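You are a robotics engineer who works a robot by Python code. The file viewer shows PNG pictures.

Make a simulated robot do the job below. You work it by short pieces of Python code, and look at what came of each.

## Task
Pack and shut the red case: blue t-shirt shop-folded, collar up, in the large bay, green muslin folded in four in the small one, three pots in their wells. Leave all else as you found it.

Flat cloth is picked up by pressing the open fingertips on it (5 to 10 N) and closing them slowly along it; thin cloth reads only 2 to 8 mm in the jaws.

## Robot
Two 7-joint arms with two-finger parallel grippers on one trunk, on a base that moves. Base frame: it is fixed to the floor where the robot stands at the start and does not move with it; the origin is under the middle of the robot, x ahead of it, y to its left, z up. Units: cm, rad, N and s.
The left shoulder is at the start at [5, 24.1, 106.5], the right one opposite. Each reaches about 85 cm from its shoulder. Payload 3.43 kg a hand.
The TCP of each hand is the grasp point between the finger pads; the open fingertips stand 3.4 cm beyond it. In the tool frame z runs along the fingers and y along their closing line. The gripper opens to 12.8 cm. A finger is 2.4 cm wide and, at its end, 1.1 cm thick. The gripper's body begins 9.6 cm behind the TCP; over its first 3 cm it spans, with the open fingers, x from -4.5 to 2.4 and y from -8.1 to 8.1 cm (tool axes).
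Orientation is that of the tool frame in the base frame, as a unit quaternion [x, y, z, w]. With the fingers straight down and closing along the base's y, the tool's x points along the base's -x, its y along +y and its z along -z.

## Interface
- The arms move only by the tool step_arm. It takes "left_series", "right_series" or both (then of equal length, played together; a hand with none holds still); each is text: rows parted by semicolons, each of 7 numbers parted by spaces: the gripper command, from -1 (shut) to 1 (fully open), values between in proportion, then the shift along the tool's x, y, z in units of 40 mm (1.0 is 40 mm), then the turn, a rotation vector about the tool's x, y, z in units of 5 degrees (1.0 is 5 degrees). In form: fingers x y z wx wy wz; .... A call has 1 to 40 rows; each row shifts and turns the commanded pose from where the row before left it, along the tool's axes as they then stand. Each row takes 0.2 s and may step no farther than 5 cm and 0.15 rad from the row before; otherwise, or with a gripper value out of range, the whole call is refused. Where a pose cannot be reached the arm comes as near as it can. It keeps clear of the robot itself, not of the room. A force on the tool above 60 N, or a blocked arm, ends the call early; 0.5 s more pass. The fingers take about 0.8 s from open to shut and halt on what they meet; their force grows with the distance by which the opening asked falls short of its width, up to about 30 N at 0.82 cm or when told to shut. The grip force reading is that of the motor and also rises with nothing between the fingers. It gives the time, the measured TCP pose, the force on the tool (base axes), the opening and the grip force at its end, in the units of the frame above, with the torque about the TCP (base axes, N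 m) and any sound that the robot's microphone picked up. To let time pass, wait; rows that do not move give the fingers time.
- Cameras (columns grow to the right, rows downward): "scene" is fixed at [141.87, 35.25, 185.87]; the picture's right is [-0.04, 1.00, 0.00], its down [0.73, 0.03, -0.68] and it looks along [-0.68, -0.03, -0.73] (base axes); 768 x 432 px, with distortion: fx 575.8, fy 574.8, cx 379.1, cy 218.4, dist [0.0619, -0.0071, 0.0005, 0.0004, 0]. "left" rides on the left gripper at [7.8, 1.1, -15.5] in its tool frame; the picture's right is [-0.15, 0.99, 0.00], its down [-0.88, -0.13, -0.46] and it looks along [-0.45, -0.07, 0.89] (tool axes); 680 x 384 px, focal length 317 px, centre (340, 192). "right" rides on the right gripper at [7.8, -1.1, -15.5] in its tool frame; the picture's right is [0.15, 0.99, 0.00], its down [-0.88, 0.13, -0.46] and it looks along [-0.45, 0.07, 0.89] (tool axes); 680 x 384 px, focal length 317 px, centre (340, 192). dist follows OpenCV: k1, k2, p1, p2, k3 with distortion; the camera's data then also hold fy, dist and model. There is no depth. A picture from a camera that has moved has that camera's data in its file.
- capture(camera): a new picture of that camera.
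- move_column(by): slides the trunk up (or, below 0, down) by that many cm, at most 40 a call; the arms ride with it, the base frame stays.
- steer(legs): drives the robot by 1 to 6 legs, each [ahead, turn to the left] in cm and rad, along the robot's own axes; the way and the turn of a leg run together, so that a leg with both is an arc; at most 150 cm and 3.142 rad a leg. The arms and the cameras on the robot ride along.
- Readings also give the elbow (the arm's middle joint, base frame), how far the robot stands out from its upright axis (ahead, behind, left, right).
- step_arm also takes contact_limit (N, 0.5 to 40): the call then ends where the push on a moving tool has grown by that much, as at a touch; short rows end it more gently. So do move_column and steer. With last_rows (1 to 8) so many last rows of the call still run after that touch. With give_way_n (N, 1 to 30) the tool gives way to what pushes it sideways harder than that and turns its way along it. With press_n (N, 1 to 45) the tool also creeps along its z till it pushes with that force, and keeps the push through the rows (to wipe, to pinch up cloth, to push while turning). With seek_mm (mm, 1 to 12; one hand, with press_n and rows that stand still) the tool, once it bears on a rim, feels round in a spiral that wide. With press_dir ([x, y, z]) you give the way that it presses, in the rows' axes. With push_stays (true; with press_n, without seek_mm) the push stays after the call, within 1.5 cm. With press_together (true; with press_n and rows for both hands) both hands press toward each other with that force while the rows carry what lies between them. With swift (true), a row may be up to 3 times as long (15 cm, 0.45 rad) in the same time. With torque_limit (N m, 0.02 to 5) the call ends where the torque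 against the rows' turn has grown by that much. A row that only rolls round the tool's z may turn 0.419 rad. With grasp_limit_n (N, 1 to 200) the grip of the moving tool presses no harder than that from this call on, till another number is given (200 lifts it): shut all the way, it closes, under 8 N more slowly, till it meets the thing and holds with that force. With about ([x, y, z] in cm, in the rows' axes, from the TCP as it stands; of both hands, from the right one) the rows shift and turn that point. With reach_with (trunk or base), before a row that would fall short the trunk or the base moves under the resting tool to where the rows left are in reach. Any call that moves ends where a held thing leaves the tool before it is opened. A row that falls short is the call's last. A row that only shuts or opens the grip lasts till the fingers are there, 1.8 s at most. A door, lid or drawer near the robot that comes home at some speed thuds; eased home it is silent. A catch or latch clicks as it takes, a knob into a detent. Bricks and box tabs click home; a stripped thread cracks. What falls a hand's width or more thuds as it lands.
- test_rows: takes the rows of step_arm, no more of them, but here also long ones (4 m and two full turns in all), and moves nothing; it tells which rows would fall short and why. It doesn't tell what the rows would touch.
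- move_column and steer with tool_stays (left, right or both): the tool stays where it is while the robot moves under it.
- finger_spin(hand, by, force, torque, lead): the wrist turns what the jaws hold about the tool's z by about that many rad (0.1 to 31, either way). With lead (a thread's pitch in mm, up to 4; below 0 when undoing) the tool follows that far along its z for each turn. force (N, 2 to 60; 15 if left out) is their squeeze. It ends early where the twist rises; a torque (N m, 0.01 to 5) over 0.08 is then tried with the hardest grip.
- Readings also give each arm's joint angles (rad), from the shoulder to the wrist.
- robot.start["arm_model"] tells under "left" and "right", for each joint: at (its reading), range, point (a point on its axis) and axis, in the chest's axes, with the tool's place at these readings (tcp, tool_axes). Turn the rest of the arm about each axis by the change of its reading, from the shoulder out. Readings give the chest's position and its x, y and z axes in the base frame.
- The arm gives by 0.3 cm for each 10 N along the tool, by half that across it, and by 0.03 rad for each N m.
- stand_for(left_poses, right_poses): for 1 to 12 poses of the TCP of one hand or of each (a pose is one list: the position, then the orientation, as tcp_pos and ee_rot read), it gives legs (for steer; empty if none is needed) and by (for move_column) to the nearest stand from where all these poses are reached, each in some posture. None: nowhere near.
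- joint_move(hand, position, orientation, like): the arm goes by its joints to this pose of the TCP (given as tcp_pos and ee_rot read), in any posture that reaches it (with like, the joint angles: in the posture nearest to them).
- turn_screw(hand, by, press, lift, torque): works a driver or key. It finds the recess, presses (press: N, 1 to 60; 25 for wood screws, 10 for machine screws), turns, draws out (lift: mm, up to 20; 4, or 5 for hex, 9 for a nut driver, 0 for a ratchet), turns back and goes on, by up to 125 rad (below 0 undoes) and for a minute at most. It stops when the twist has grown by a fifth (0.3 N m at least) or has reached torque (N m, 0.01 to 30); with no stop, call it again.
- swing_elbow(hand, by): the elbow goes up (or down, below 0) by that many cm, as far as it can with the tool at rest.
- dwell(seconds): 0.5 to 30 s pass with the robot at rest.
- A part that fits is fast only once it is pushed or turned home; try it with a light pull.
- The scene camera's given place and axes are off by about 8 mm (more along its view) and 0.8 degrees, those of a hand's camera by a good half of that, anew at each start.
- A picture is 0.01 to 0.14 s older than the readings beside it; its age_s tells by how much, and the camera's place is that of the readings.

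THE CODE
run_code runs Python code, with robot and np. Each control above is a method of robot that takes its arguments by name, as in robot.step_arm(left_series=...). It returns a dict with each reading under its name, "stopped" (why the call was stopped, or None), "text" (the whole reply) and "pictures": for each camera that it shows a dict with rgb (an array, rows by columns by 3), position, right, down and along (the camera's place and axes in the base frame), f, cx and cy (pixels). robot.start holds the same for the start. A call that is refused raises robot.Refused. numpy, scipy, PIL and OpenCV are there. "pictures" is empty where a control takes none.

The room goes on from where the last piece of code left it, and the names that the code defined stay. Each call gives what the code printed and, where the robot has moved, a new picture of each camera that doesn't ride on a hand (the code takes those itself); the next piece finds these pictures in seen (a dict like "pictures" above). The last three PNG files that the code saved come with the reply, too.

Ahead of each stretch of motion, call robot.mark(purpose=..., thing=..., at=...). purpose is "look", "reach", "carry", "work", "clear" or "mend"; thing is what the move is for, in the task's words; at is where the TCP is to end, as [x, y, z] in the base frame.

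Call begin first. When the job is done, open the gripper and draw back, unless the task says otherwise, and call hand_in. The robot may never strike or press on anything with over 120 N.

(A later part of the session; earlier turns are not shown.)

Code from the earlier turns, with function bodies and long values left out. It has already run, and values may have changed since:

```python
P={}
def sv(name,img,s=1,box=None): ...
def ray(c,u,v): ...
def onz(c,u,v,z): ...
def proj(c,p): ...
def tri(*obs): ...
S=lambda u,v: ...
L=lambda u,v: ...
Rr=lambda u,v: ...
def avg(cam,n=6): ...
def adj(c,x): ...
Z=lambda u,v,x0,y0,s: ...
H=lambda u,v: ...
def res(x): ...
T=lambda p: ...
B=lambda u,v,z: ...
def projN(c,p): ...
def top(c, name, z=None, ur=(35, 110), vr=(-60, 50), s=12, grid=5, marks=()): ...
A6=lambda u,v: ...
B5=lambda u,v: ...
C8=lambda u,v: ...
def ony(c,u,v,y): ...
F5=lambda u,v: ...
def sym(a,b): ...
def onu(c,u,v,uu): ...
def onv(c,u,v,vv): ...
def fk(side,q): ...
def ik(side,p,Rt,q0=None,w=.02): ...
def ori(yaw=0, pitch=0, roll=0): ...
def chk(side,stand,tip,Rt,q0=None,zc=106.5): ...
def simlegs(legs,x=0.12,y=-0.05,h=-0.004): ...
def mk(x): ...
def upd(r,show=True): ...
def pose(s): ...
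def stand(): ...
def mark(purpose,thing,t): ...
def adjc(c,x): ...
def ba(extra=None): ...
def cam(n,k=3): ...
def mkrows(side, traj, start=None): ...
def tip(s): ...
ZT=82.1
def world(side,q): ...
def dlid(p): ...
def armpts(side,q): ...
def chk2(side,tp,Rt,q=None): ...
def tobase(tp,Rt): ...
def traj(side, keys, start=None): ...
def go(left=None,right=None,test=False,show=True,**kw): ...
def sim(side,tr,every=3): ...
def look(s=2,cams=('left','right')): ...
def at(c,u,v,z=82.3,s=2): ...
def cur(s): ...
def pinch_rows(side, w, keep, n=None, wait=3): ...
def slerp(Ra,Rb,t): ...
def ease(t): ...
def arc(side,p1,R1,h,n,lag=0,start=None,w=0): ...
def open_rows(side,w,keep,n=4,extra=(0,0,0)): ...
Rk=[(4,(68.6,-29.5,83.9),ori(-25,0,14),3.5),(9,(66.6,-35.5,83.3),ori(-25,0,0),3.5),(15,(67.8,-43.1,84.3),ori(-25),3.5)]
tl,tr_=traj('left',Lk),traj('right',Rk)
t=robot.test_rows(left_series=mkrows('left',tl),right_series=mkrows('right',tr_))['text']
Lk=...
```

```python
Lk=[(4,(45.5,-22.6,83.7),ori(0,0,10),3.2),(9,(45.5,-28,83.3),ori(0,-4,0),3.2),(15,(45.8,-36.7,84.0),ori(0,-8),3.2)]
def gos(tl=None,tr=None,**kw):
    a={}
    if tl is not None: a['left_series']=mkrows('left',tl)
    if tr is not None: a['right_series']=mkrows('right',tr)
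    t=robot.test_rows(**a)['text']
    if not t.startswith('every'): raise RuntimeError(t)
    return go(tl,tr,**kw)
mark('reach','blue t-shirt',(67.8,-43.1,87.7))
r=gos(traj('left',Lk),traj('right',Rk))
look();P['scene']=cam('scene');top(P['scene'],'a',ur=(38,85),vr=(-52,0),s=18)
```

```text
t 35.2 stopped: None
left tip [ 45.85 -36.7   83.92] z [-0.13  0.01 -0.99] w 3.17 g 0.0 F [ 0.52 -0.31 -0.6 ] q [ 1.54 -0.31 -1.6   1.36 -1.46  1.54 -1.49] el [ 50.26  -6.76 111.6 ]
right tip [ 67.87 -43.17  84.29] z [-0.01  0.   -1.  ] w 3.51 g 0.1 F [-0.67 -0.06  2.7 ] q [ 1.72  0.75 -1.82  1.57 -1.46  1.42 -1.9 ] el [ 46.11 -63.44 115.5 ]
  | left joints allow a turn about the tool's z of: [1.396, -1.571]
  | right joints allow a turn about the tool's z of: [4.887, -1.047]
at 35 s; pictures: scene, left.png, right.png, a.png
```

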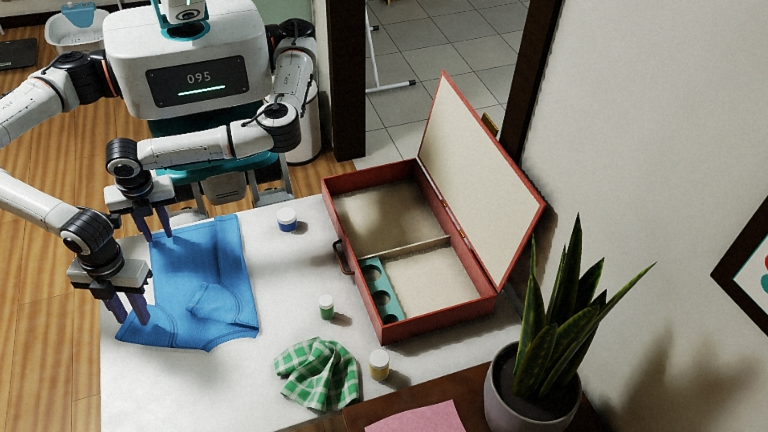

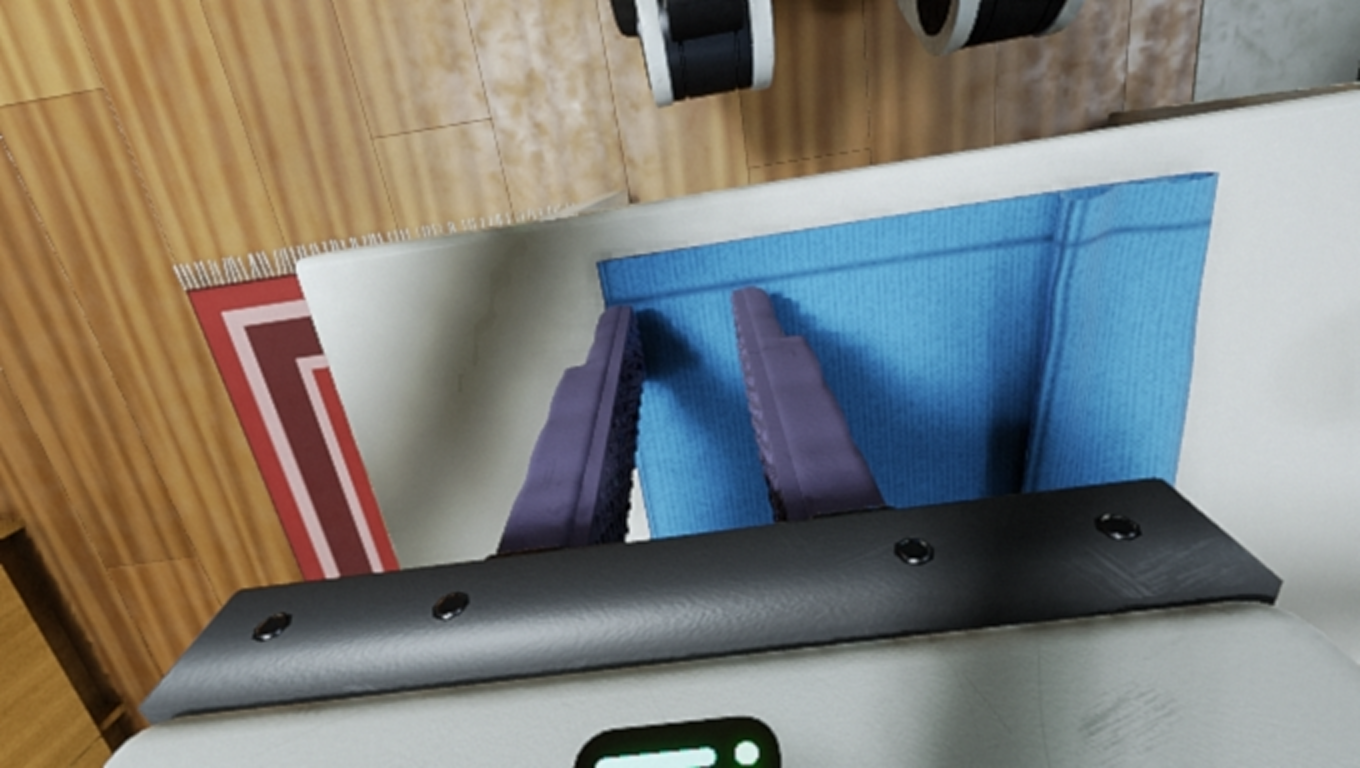

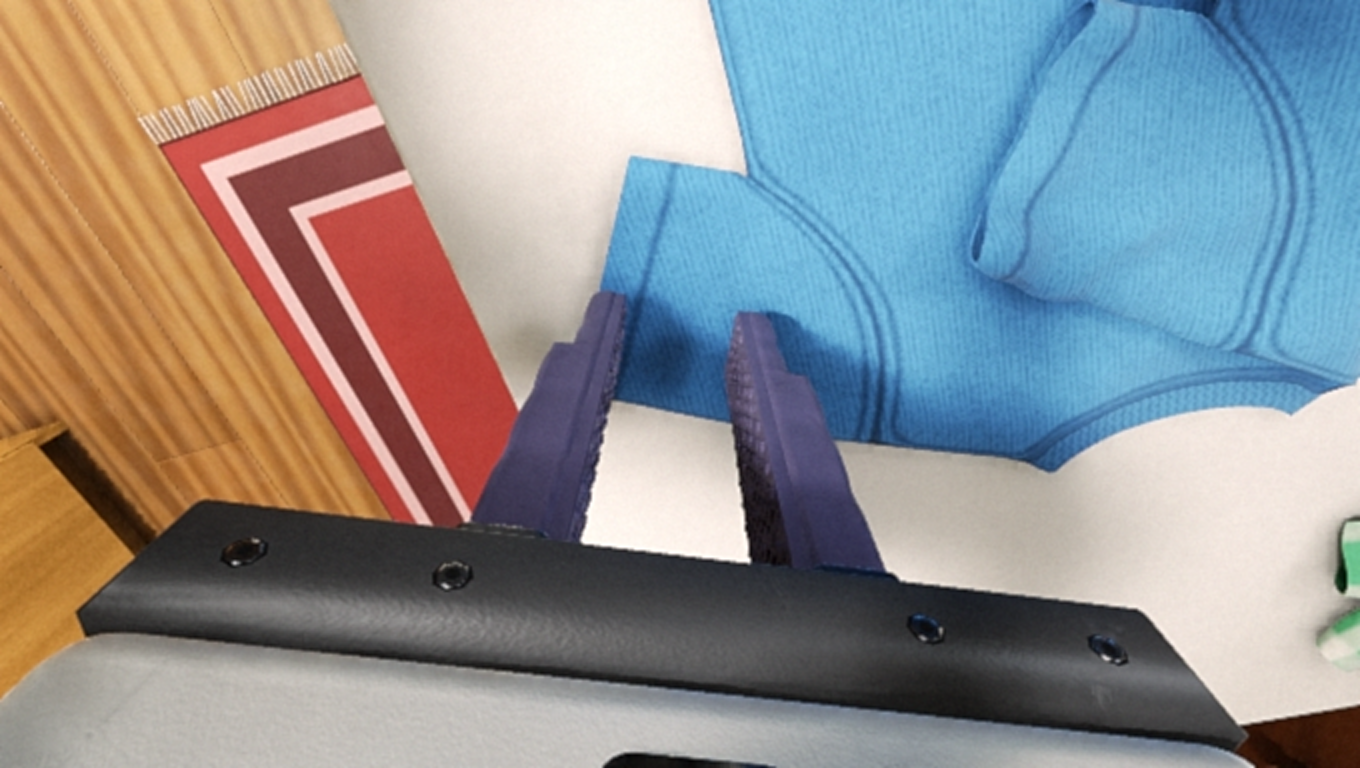

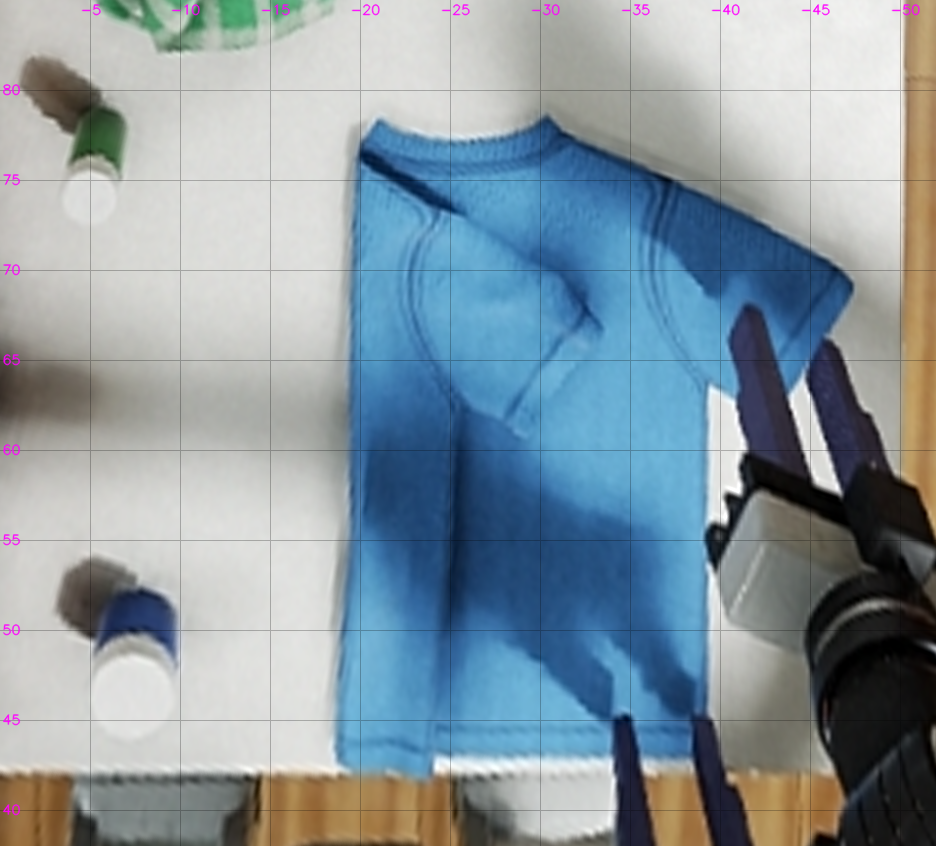

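```python
print('hemR',at('left',597,263),'edge',at('left',648,530),'cuff lo',at('right',630,156),'cuff edge',at('right',602,290),'cuff tip L',at('right',974,262,83.3))
e0=at('right',630,156);e1=at('right',602,290);d=(e1-e0)/np.linalg.norm(e1-e0);n=np.array([-d[1],d[0],0]);n*=np.sign(n[1])
Rg=ori(-25);c=np.array([67.85,-43.1,82.3]);ins=(c-1.75*Rg[:,1]-e1)@n;print('inside',ins)
c=c+n*(0.8-ins);print(c)
r=gos(traj('left',[(3,(45.7,-36.7,82.8),ori(0,-8),3.2)]),traj('right',[(3,(c[0],c[1],82.7),Rg,3.5)]),show=False)
mark('work','blue t-shirt',(68.5,-41.8,85.6))
r=go(pinch_rows('left',3.2,1,8,2),pinch_rows('right',3.5,1,8,2),press_n=7)
look()
```

```text
hemR [ 43.37 -39.33  82.3 ] edge [ 54.23 -39.37  82.3 ] cuff lo [ 62.12 -43.08  82.3 ] cuff edge [ 66.14 -45.47  82.3 ] cuff tip L [ 68.44 -33.03  83.3 ]
inside 1.1694217891585583
[ 67.66 -43.42  82.3 ]
t 43.7 stopped: None
left tip [ 45.5  -35.47  82.38] z [-0.14 -0.01 -0.99] w 0.44 g 10.2 F [ 0.95 -2.21  6.8 ] q [ 1.51 -0.26 -1.63  1.44 -1.48  1.5  -1.47] el [ 50.76  -5.24 110.7 ]
right tip [ 68.29 -42.04  82.25] z [ 0.01 -0.01 -1.  ] w 0.47 g 4.6 F [-1.69 -2.34  7.3 ] q [ 1.68  0.72 -1.83  1.55 -1.5   1.38 -1.87] el [ 46.92 -62.48 114.6 ]
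  | left joints allow a turn about the tool's z of: [1.396, -4.363]
  | right joints allow a turn about the tool's z of: [4.887, -1.047]
at 45 s; pictures: scene, left.png, right.png
```

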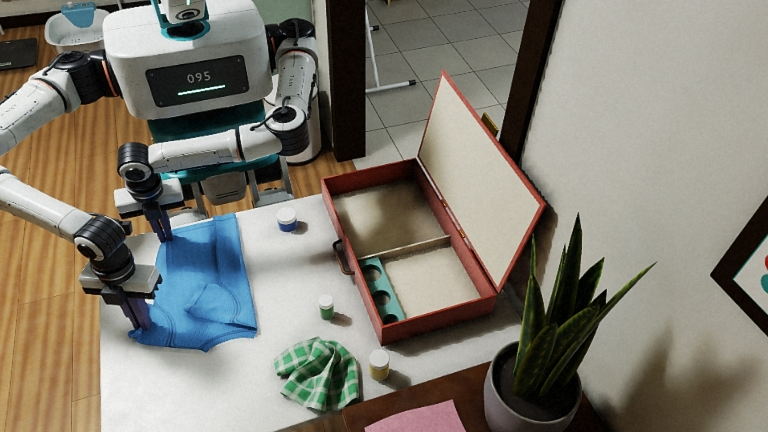

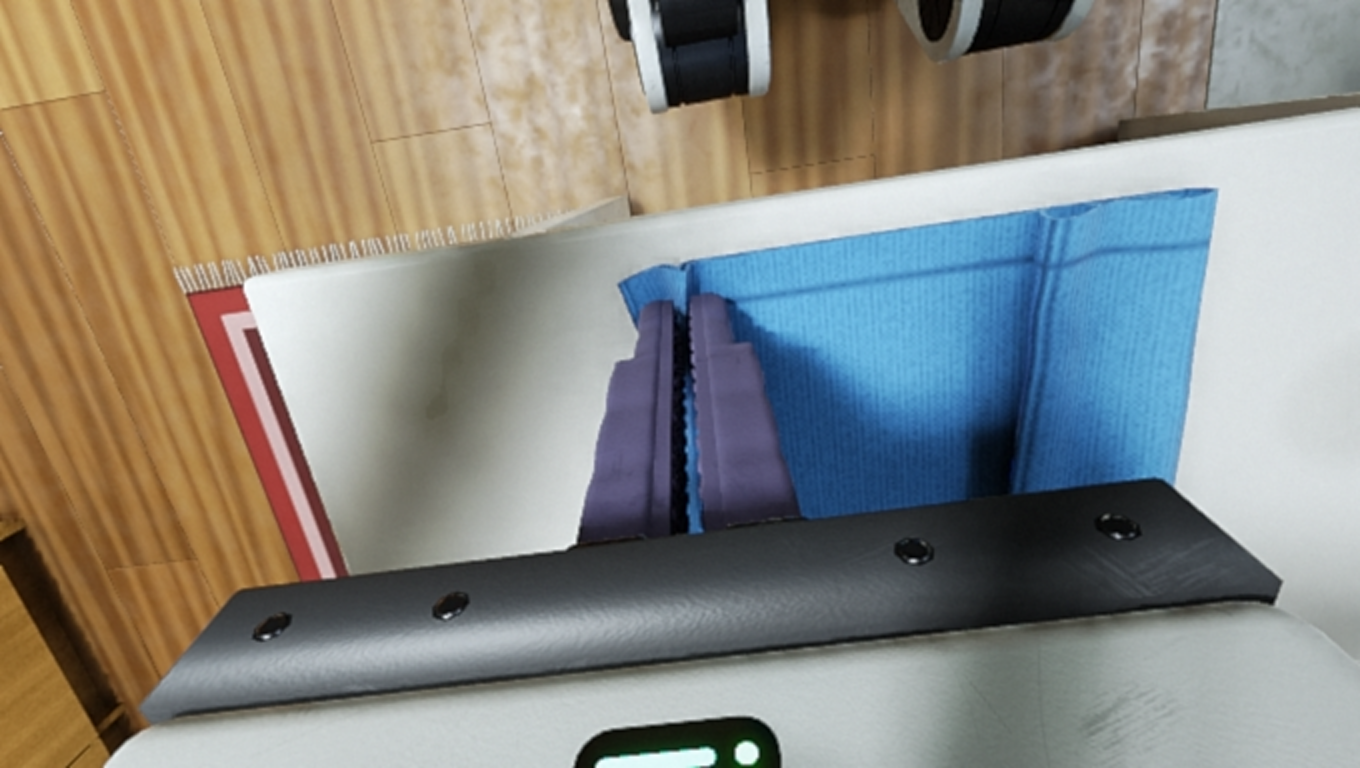

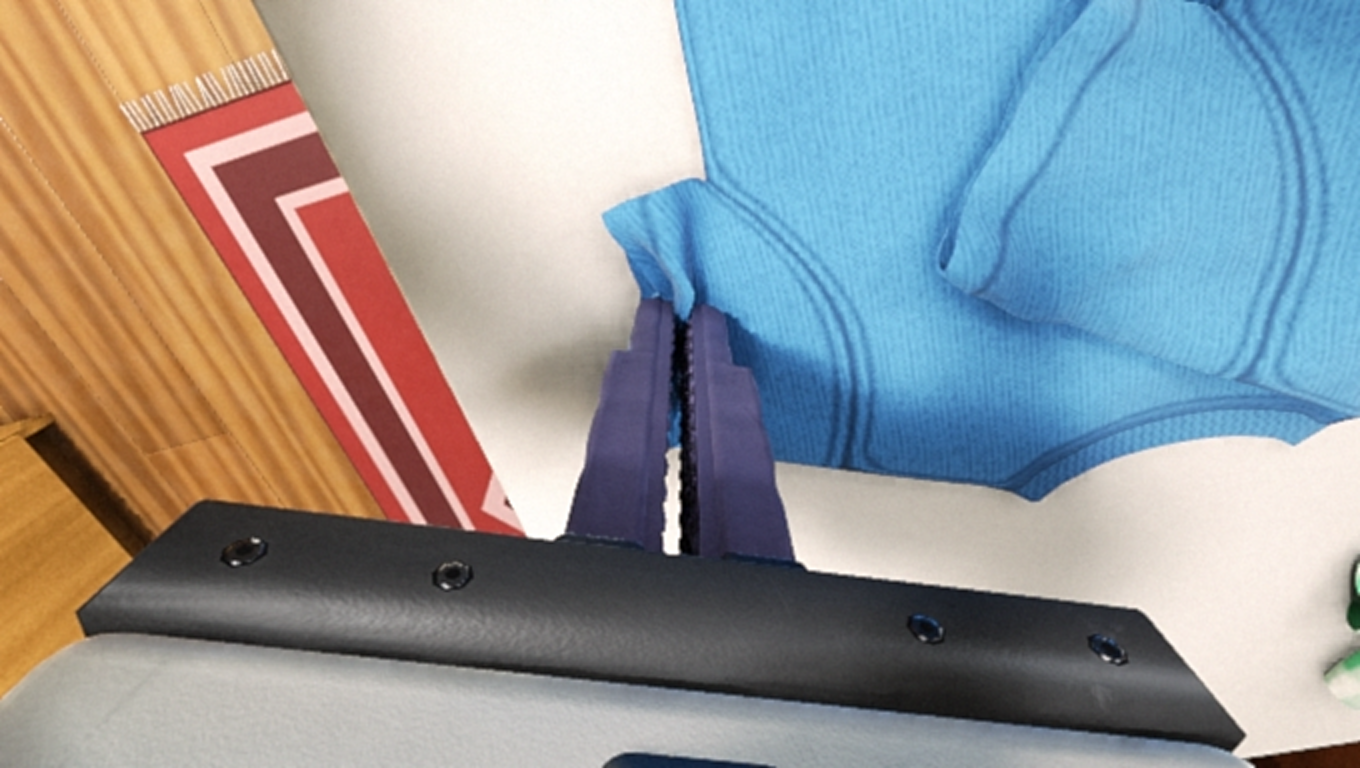

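```python
mark('work','blue t-shirt',(68.6,-24.3,87.2))
tl=arc('left',(45.6,-30.5,83.7),ori(0,0,-26),1.9,16);tr_=arc('right',(68.6,-26.1,84.4),ori(20,0,-30),6.0,16)
r=gos(tl,tr_)
look();P['scene']=cam('scene');top(P['scene'],'a',ur=(38,85),vr=(-52,0),s=18)
```

```text
t 48.7 stopped: None
left tip [ 45.64 -30.35  83.33] z [-0.   -0.43 -0.9 ] w 0.42 g 9.8 F [ 1.08 -1.61 -1.7 ] q [ 1.43  0.27 -1.62  2.1  -1.85  1.14 -1.3 ] el [ 51.18  10.95 108.  ]
right tip [ 68.71 -26.1   84.  ] z [-0.   -0.49 -0.87] w 0.44 g 4.1 F [0.26 2.27 2.8 ] q [ 1.64 -0.15 -1.92  0.91 -1.54  1.78 -2.45] el [ 52.21 -37.03 114.  ]
  | left joints allow a turn about the tool's z of: [1.745, -4.712]
  | right joints allow a turn about the tool's z of: [5.411, -0.524]
at 49 s; pictures: scene, left.png, right.png, a.png
```

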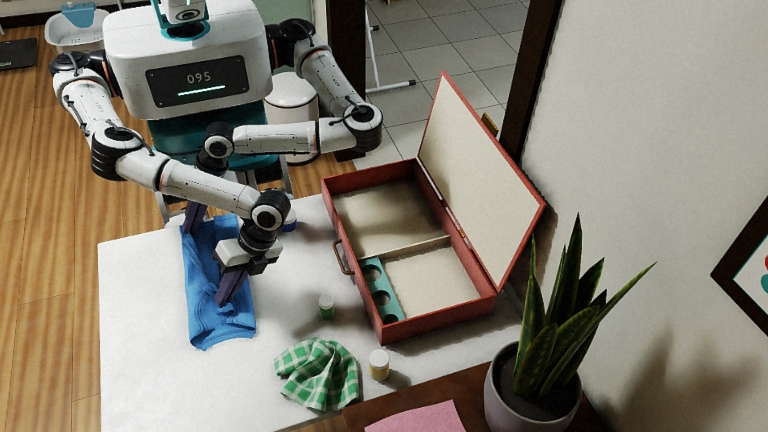

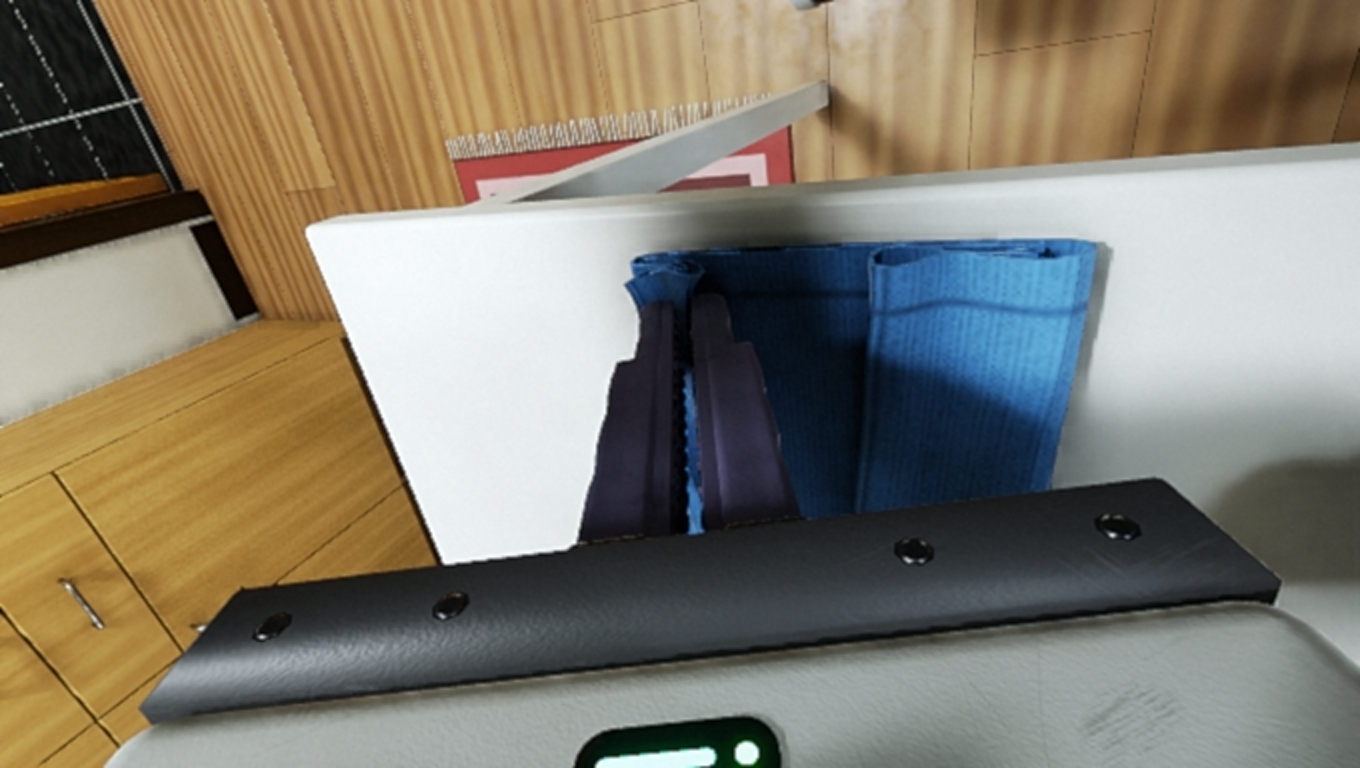

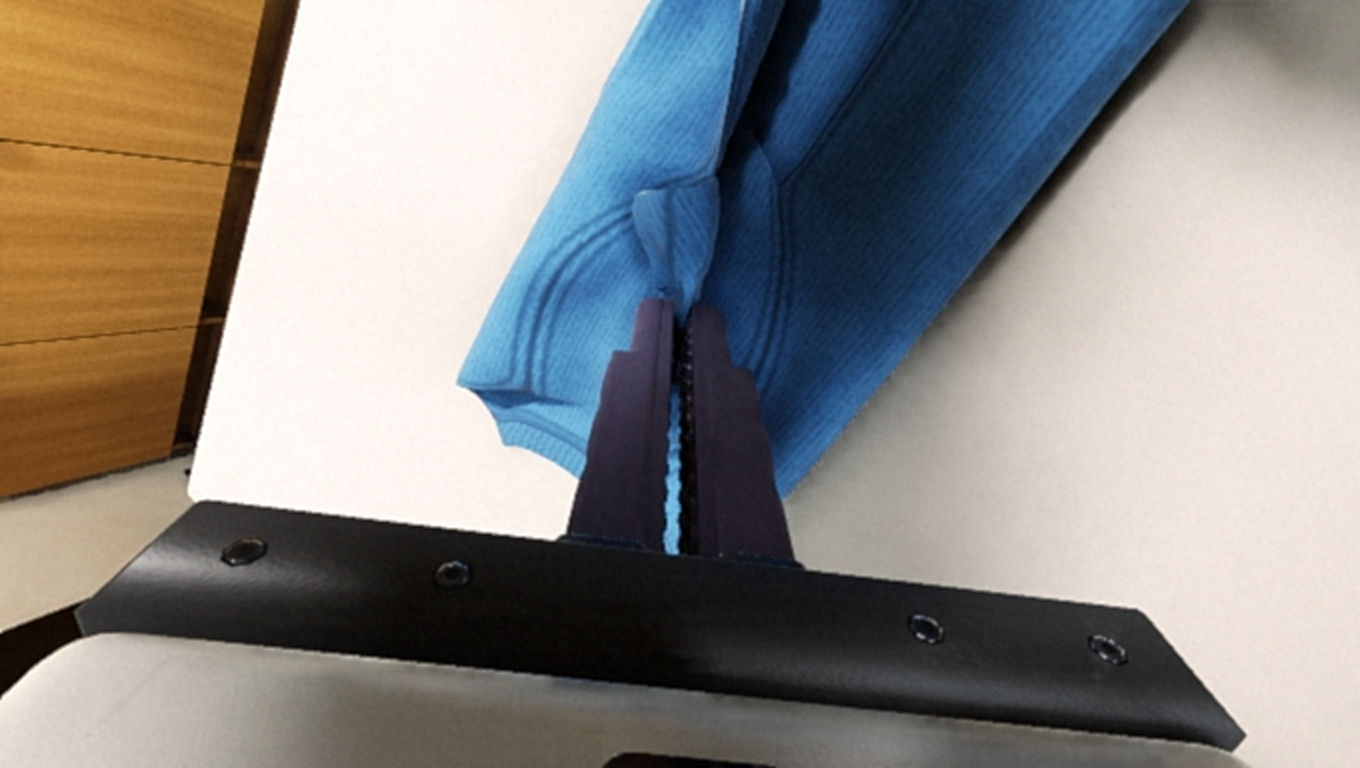

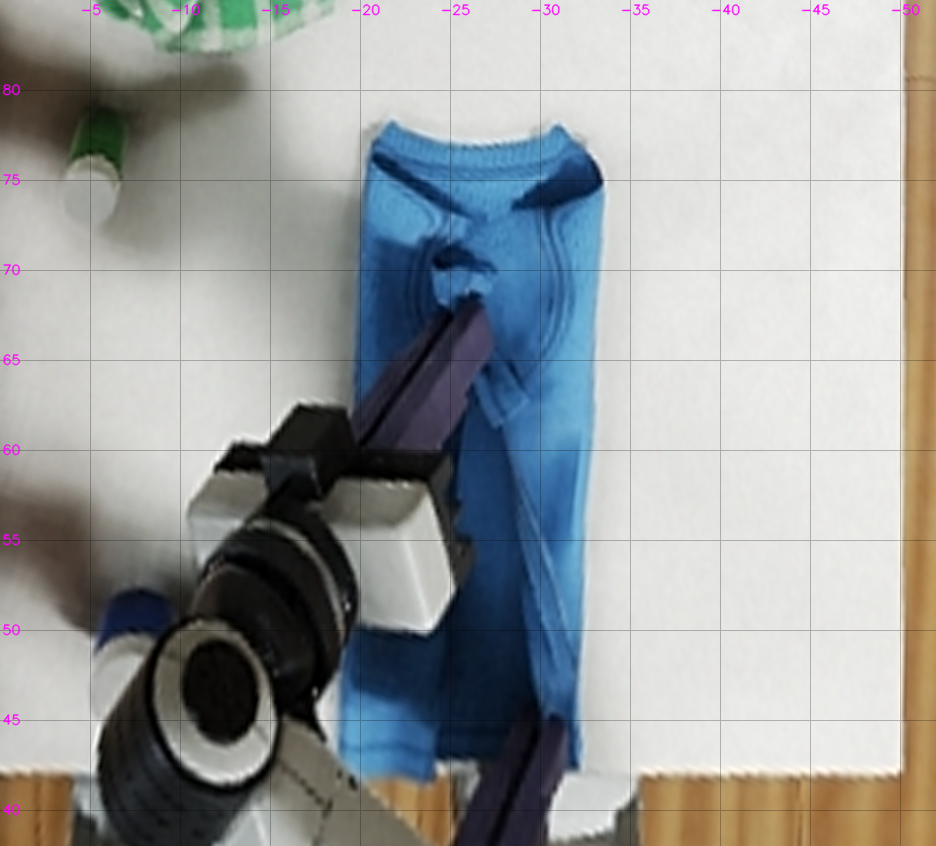

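```python
mark('clear','blue t-shirt',(67,-19,92))
tl=open_rows('left',3.2,1,4,(0,.8,.4));tr_=open_rows('right',3.5,1,4,(0,1.0,.3))
tl+=traj('left',[(4,(45.6,-28.6,83.7),ori(0,0,-6),3.2),(8,(45.8,-25.3,83.9),ori(0,0,4),3.2),(13,(48,-21,90),ori(15,0,0),3.5)],start=tl[-1])
tr_+=traj('right',[(4,(68.6,-24,84.2),ori(20,0,-12),3.5),(9,(66.8,-18.3,83.8),ori(20,0,0),3.5),(13,(68,-17.5,89),ori(5,0,5),3.5)],start=tr_[-1])
r=gos(tl,tr_)
look();P['scene']=cam('scene');top(P['scene'],'a',ur=(38,85),vr=(-52,0),s=18)
```

```text
t 52.5 stopped: None
left tip [ 47.9  -20.99  89.97] z [-0. -0. -1.] w 3.51 g 0.0 F [-0.04 -1.17 -1.4 ] q [ 1.69  0.2  -1.53  1.97 -1.44  1.58 -1.12] el [ 51.63   8.84 116.3 ]
right tip [ 67.99 -17.48  89.02] z [-0.    0.08 -1.  ] w 3.54 g 0.0 F [-1.86  1.82  1.6 ] q [ 1.7   0.13 -1.67  1.23 -1.38  1.47 -2.13] el [ 52.8  -45.55 116.5 ]
  | left joints allow a turn about the tool's z of: [1.745, -5.061]
  | right joints allow a turn about the tool's z of: [5.236, -0.873]
at 53 s; pictures: scene, left.png, right.png, a.png
```

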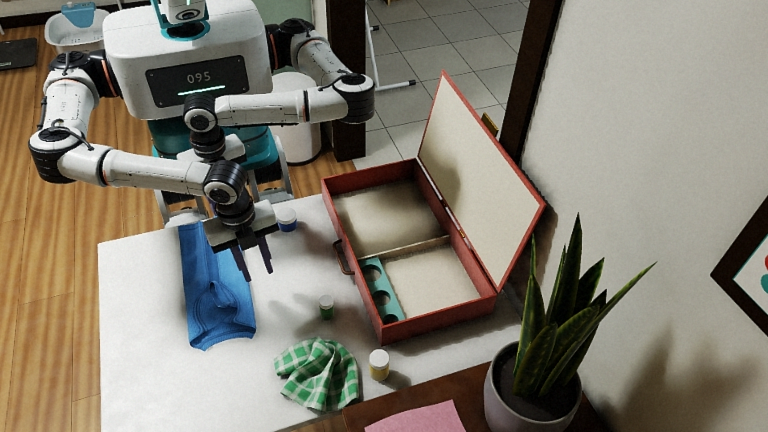

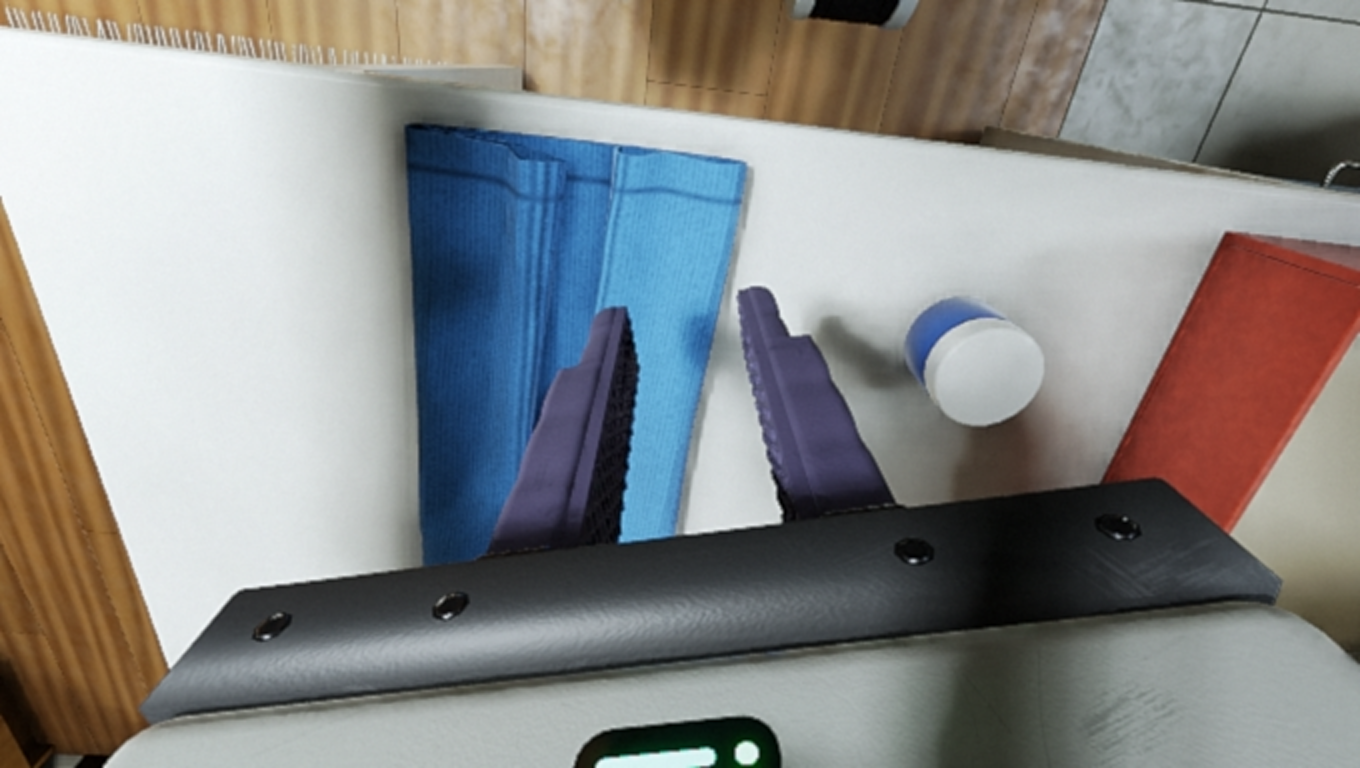

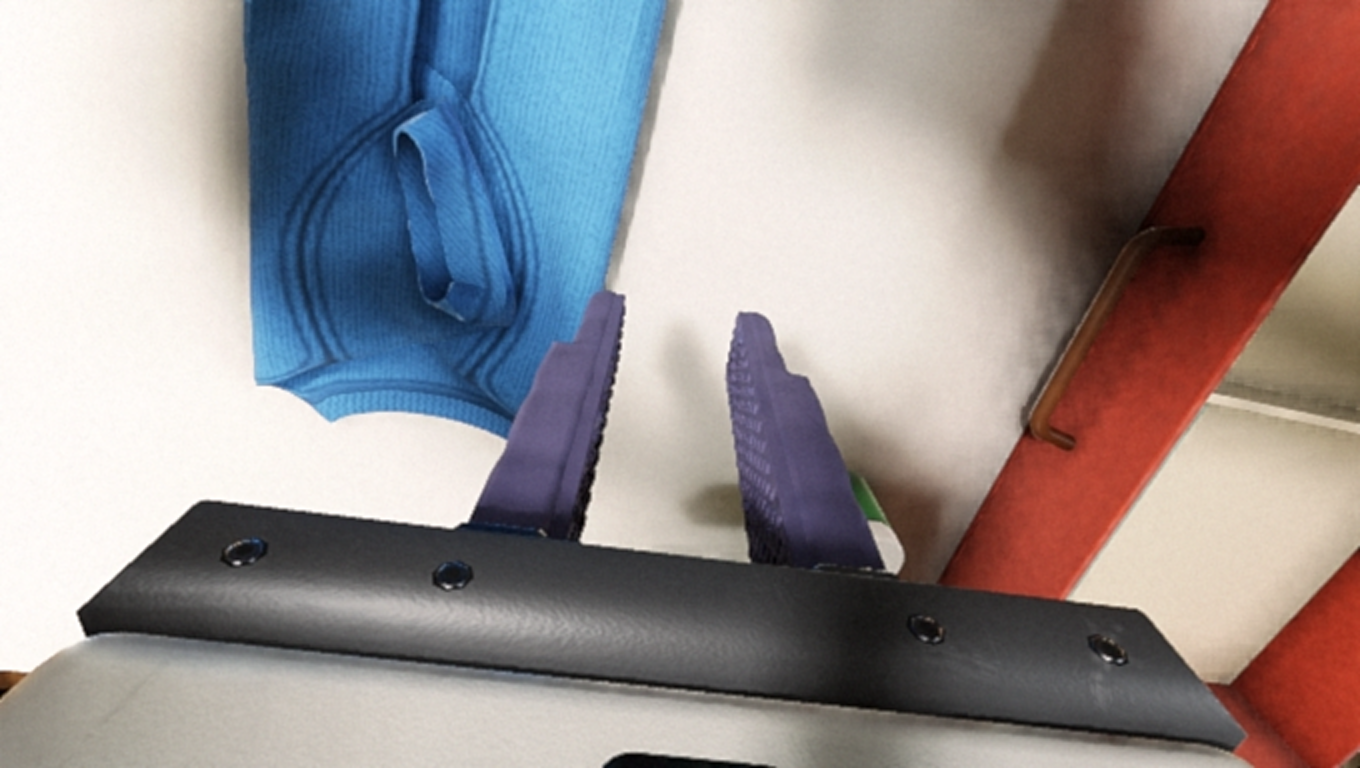

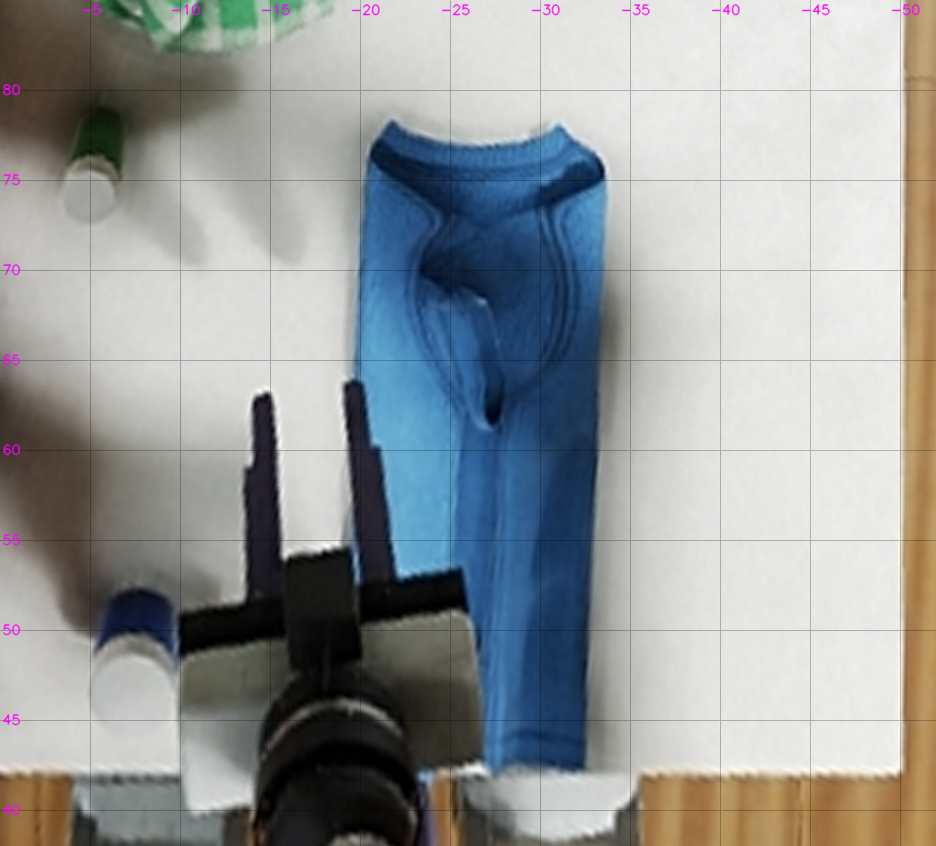

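```python
sv('a',P['scene'],10,(175,260,275,360));sv('b',P['right'],6,(110,20,310,230))
def tv(u,v,ur=(38,85),vr=(-52,0),s=18,c=None,z=None): # pixel of a top view -> (cam,u,v)
    c=c or P['scene'];return (c,*proj(c,B(ur[1]-(v+.5)/s,vr[1]-(u+.5)/s,z or ZT)))
for a,b in [((490,428),(397,128)),((484,298),(440,303)),((425,283),(515,322))]:
    p,e=tri(tv(*a),(P['right'],*H(*b)));print(T(p),e)
```

```text
[ 64.05 -27.29  85.81] [0.33, 0.33]
[ 70.31 -26.45  84.57] [0.29, 0.29]
[ 70.73 -23.43  84.11] [0.13, 0.13]
at 53 s; pictures: a.png, b.png
```

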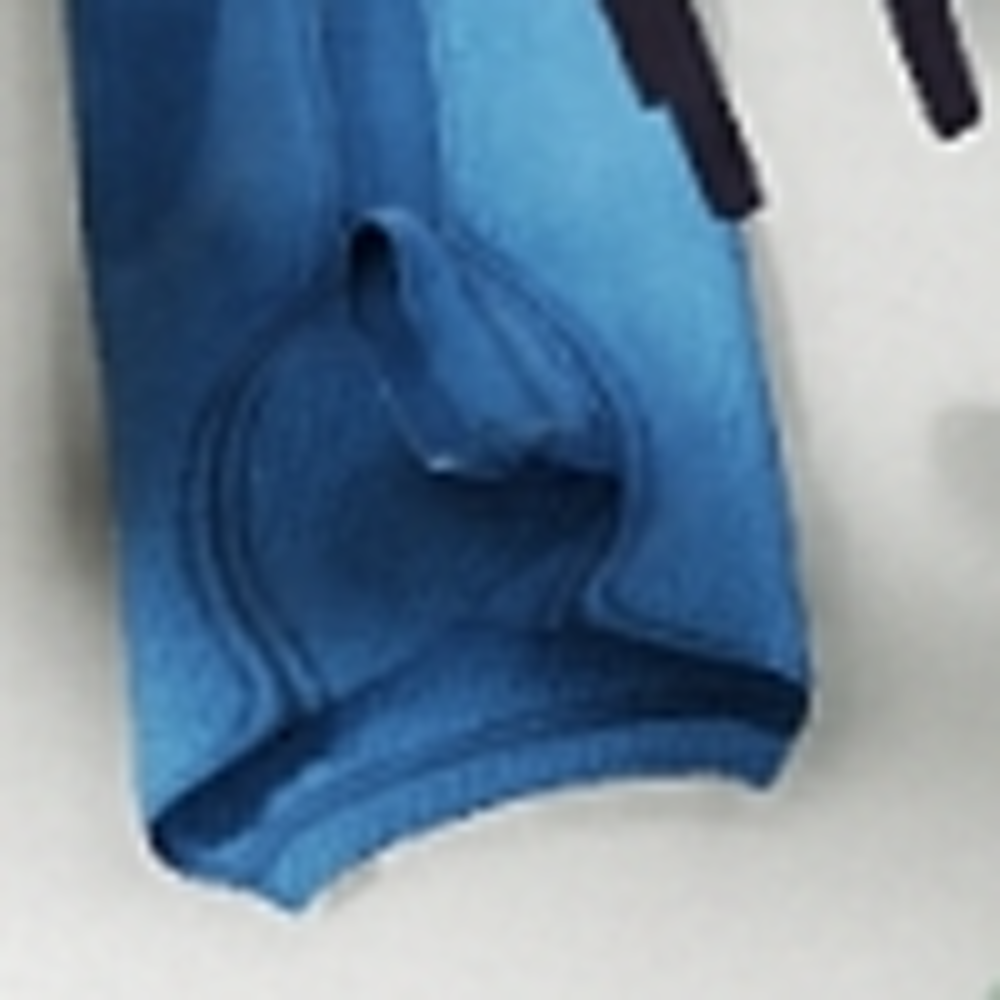

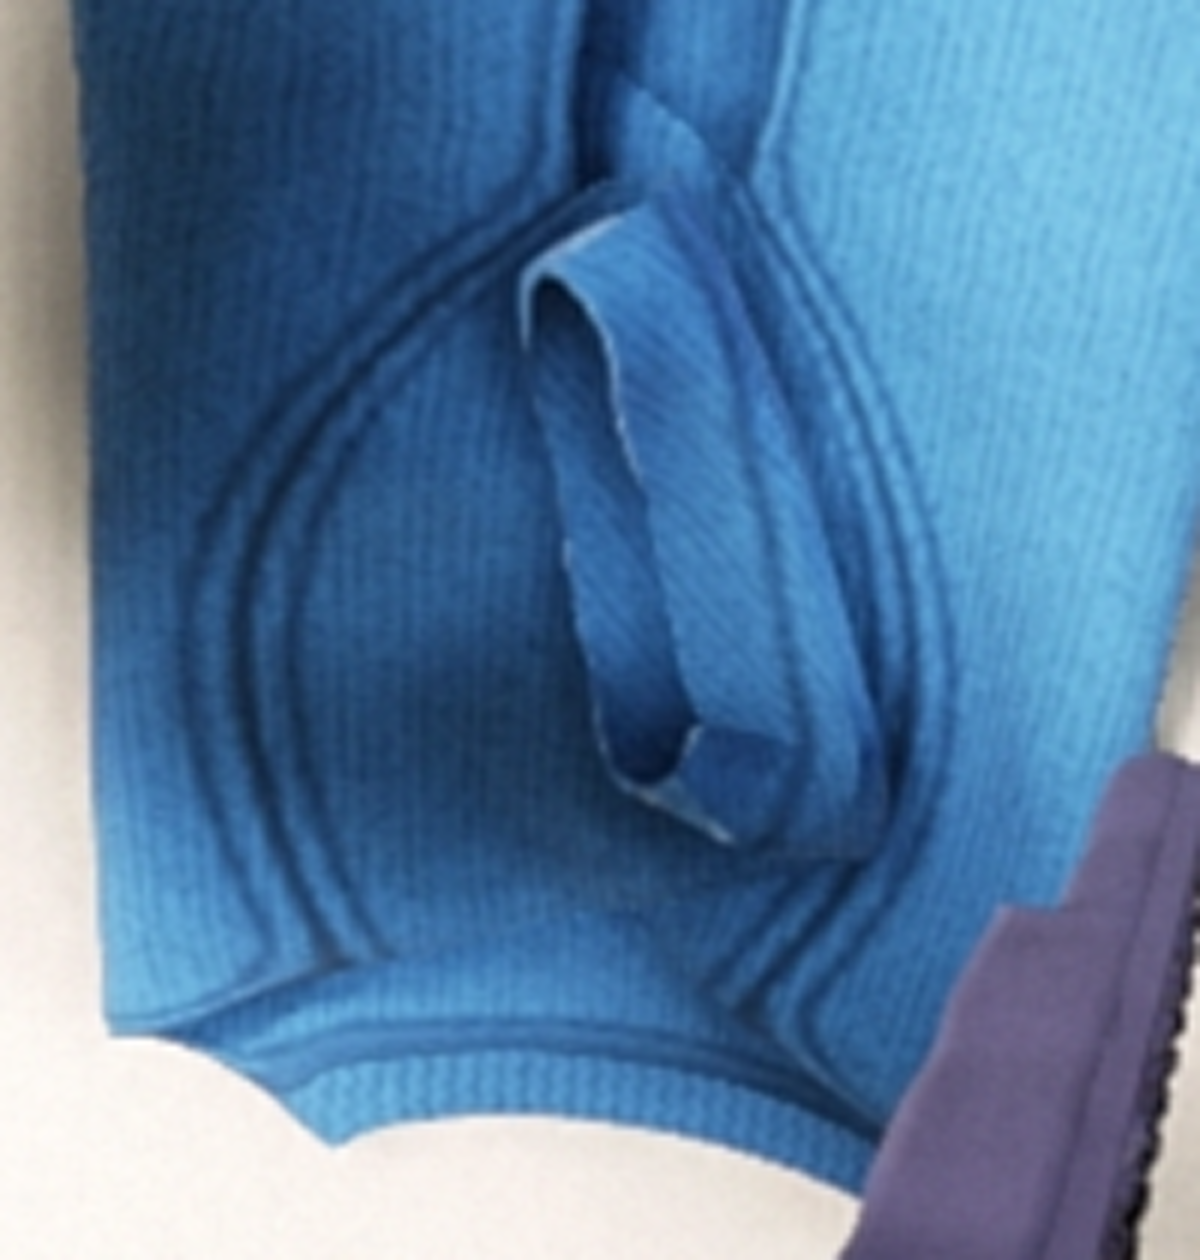

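```python
mark('mend','blue t-shirt',(65.6,-20,86.6))
Rk=[(6,(67.8,-28,88.5),ori(-50),2.8),(10,(67.7,-30.2,84.2),ori(-74),2.6),(12,(67.5,-28.8,83.4),ori(-74),2.6),(21,(65.8,-20.0,83.1),ori(-74),2.6),(25,(67,-19.5,88),ori(-78),3.5)]
r=gos(None,traj('right',Rk))
look(cams=['right']);P['scene']=cam('scene');top(P['scene'],'a',ur=(38,85),vr=(-52,0),s=18)
```

```text
Traceback (most recent call last):
  File "code28", line 4, in <module>
    r=gos(None,traj('right',Rk))
  File "code23", line 9, in gos
    return go(tl,tr,**kw)
  File "code15", line 19, in go
    r=upd(robot.step_arm(**a,**kw),show)
          ~~~~~~~~~~~~~~^^^^^^^^^^
Refused: row 3 steps farther than a row can; nothing moved
at 53 s; pictures: scene
```

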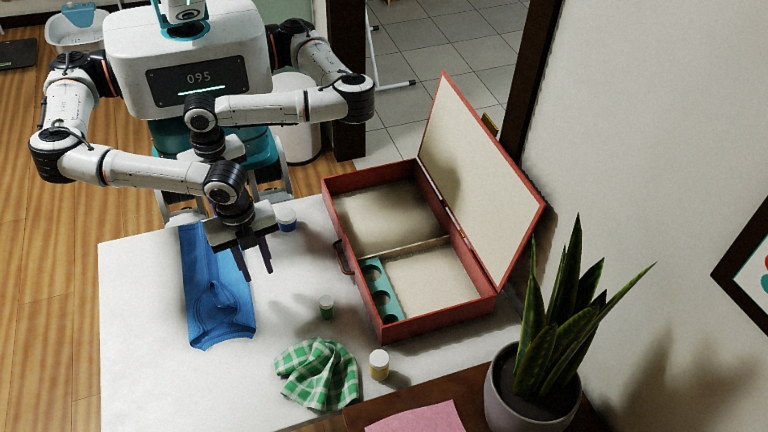

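```python
Rk=[(9,(67.8,-28,88.5),ori(-48),2.8),(14,(67.7,-30.2,84.2),ori(-72),2.6),(16,(67.5,-28.8,83.4),ori(-74),2.6),(25,(65.8,-20.0,83.1),ori(-74),2.6),(29,(67,-19.5,88),ori(-78),3.5)]
r=gos(None,traj('right',Rk))
look(cams=['right']);P['scene']=cam('scene');top(P['scene'],'a',ur=(38,85),vr=(-52,0),s=18)
```

```text
t 58.7 stopped: None
left tip [ 47.91 -21.    89.96] z [-0. -0. -1.] w 3.51 g 0.2 F [-0.65 -0.82 -1.1 ] q [ 1.69  0.2  -1.53  1.97 -1.43  1.58 -1.12] el [ 51.63   8.84 116.3 ]
right tip [ 66.95 -19.43  87.97] z [-0.  0. -1.] w 3.54 g 0.0 F [0.35 0.61 0.7 ] q [ 1.74  0.14 -1.75  1.28 -1.36  1.48 -0.64] el [ 52.69 -45.83 117.4 ]
  | right joints allow a turn about the tool's z of: [4.014, -2.269]
at 59 s; pictures: scene, right.png, a.png
```

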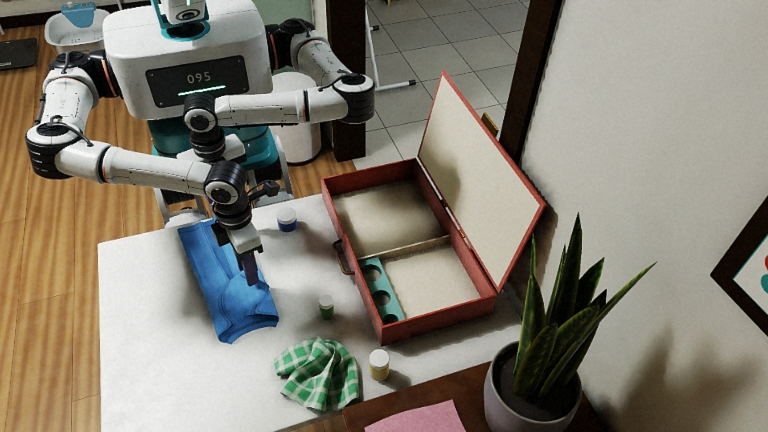

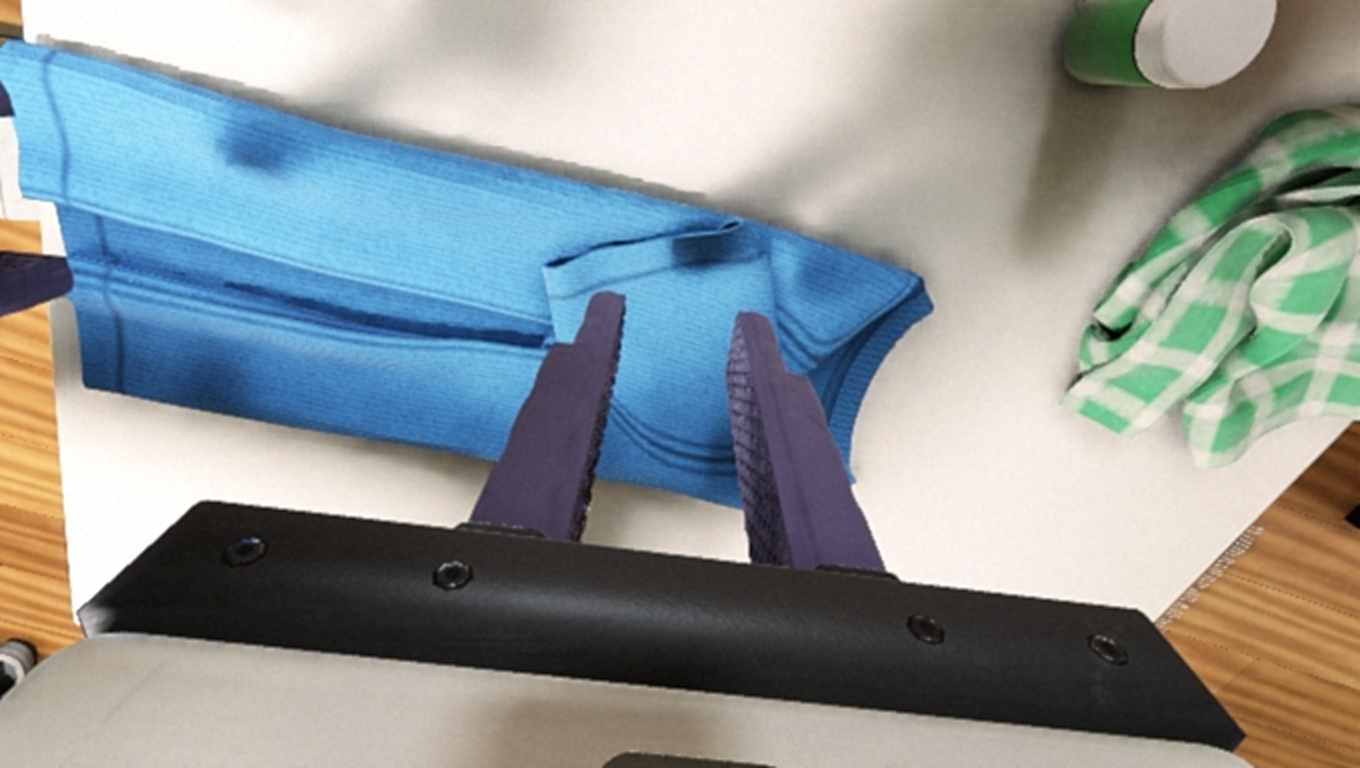

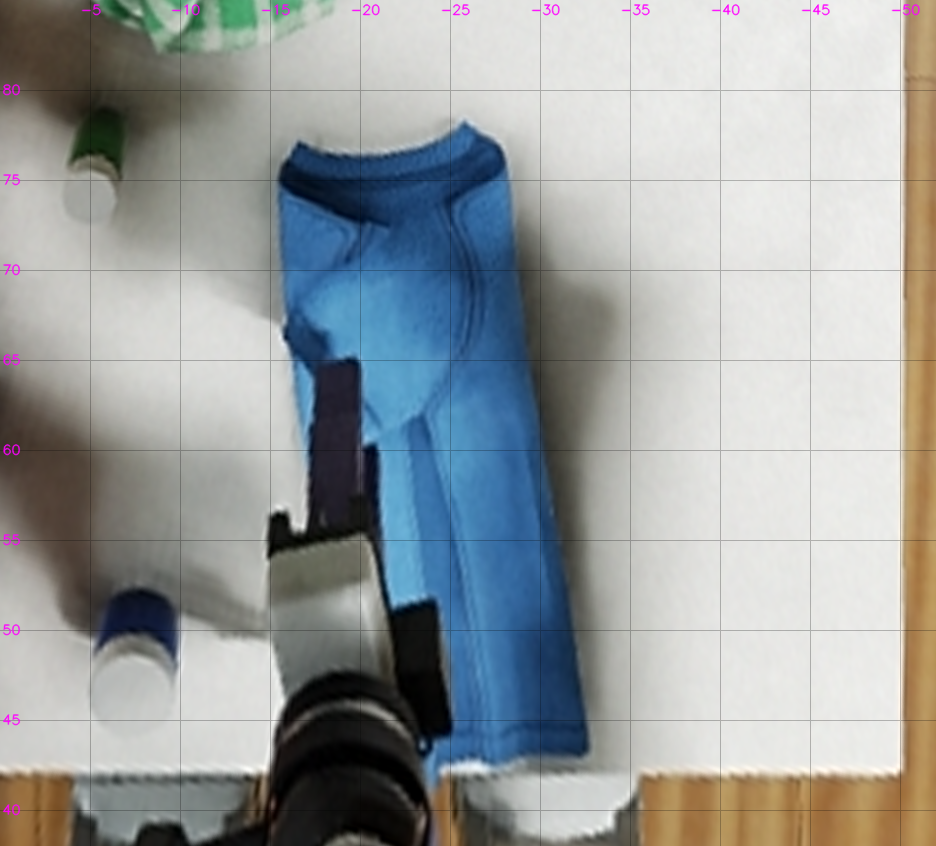

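```python
P['left']=cam('left')
nl=at('right',932,307,82.4);nr=at('right',853,481,82.4);print('neck',nl,nr,'shL',at('right',918,272,82.8),'hemR',at('right',85,387,82.6))
top(P['right'],'a',z=82.6,ur=(40,82),vr=(-36,-10),s=24,grid=2);top(P['scene'],'b',z=82.6,ur=(64,82),vr=(-36,-10),s=40,grid=2);top(P['left'],'c',z=82.6,ur=(38,60),vr=(-36,-10),s=30,grid=2)
```

```text
neck [ 77.31 -16.47  82.4 ] [ 78.36 -25.59  82.4 ] shL [ 75.8  -15.29  82.8 ] hemR [ 43.85 -33.02  82.6 ]
at 59 s; pictures: a.png, b.png, c.png
```

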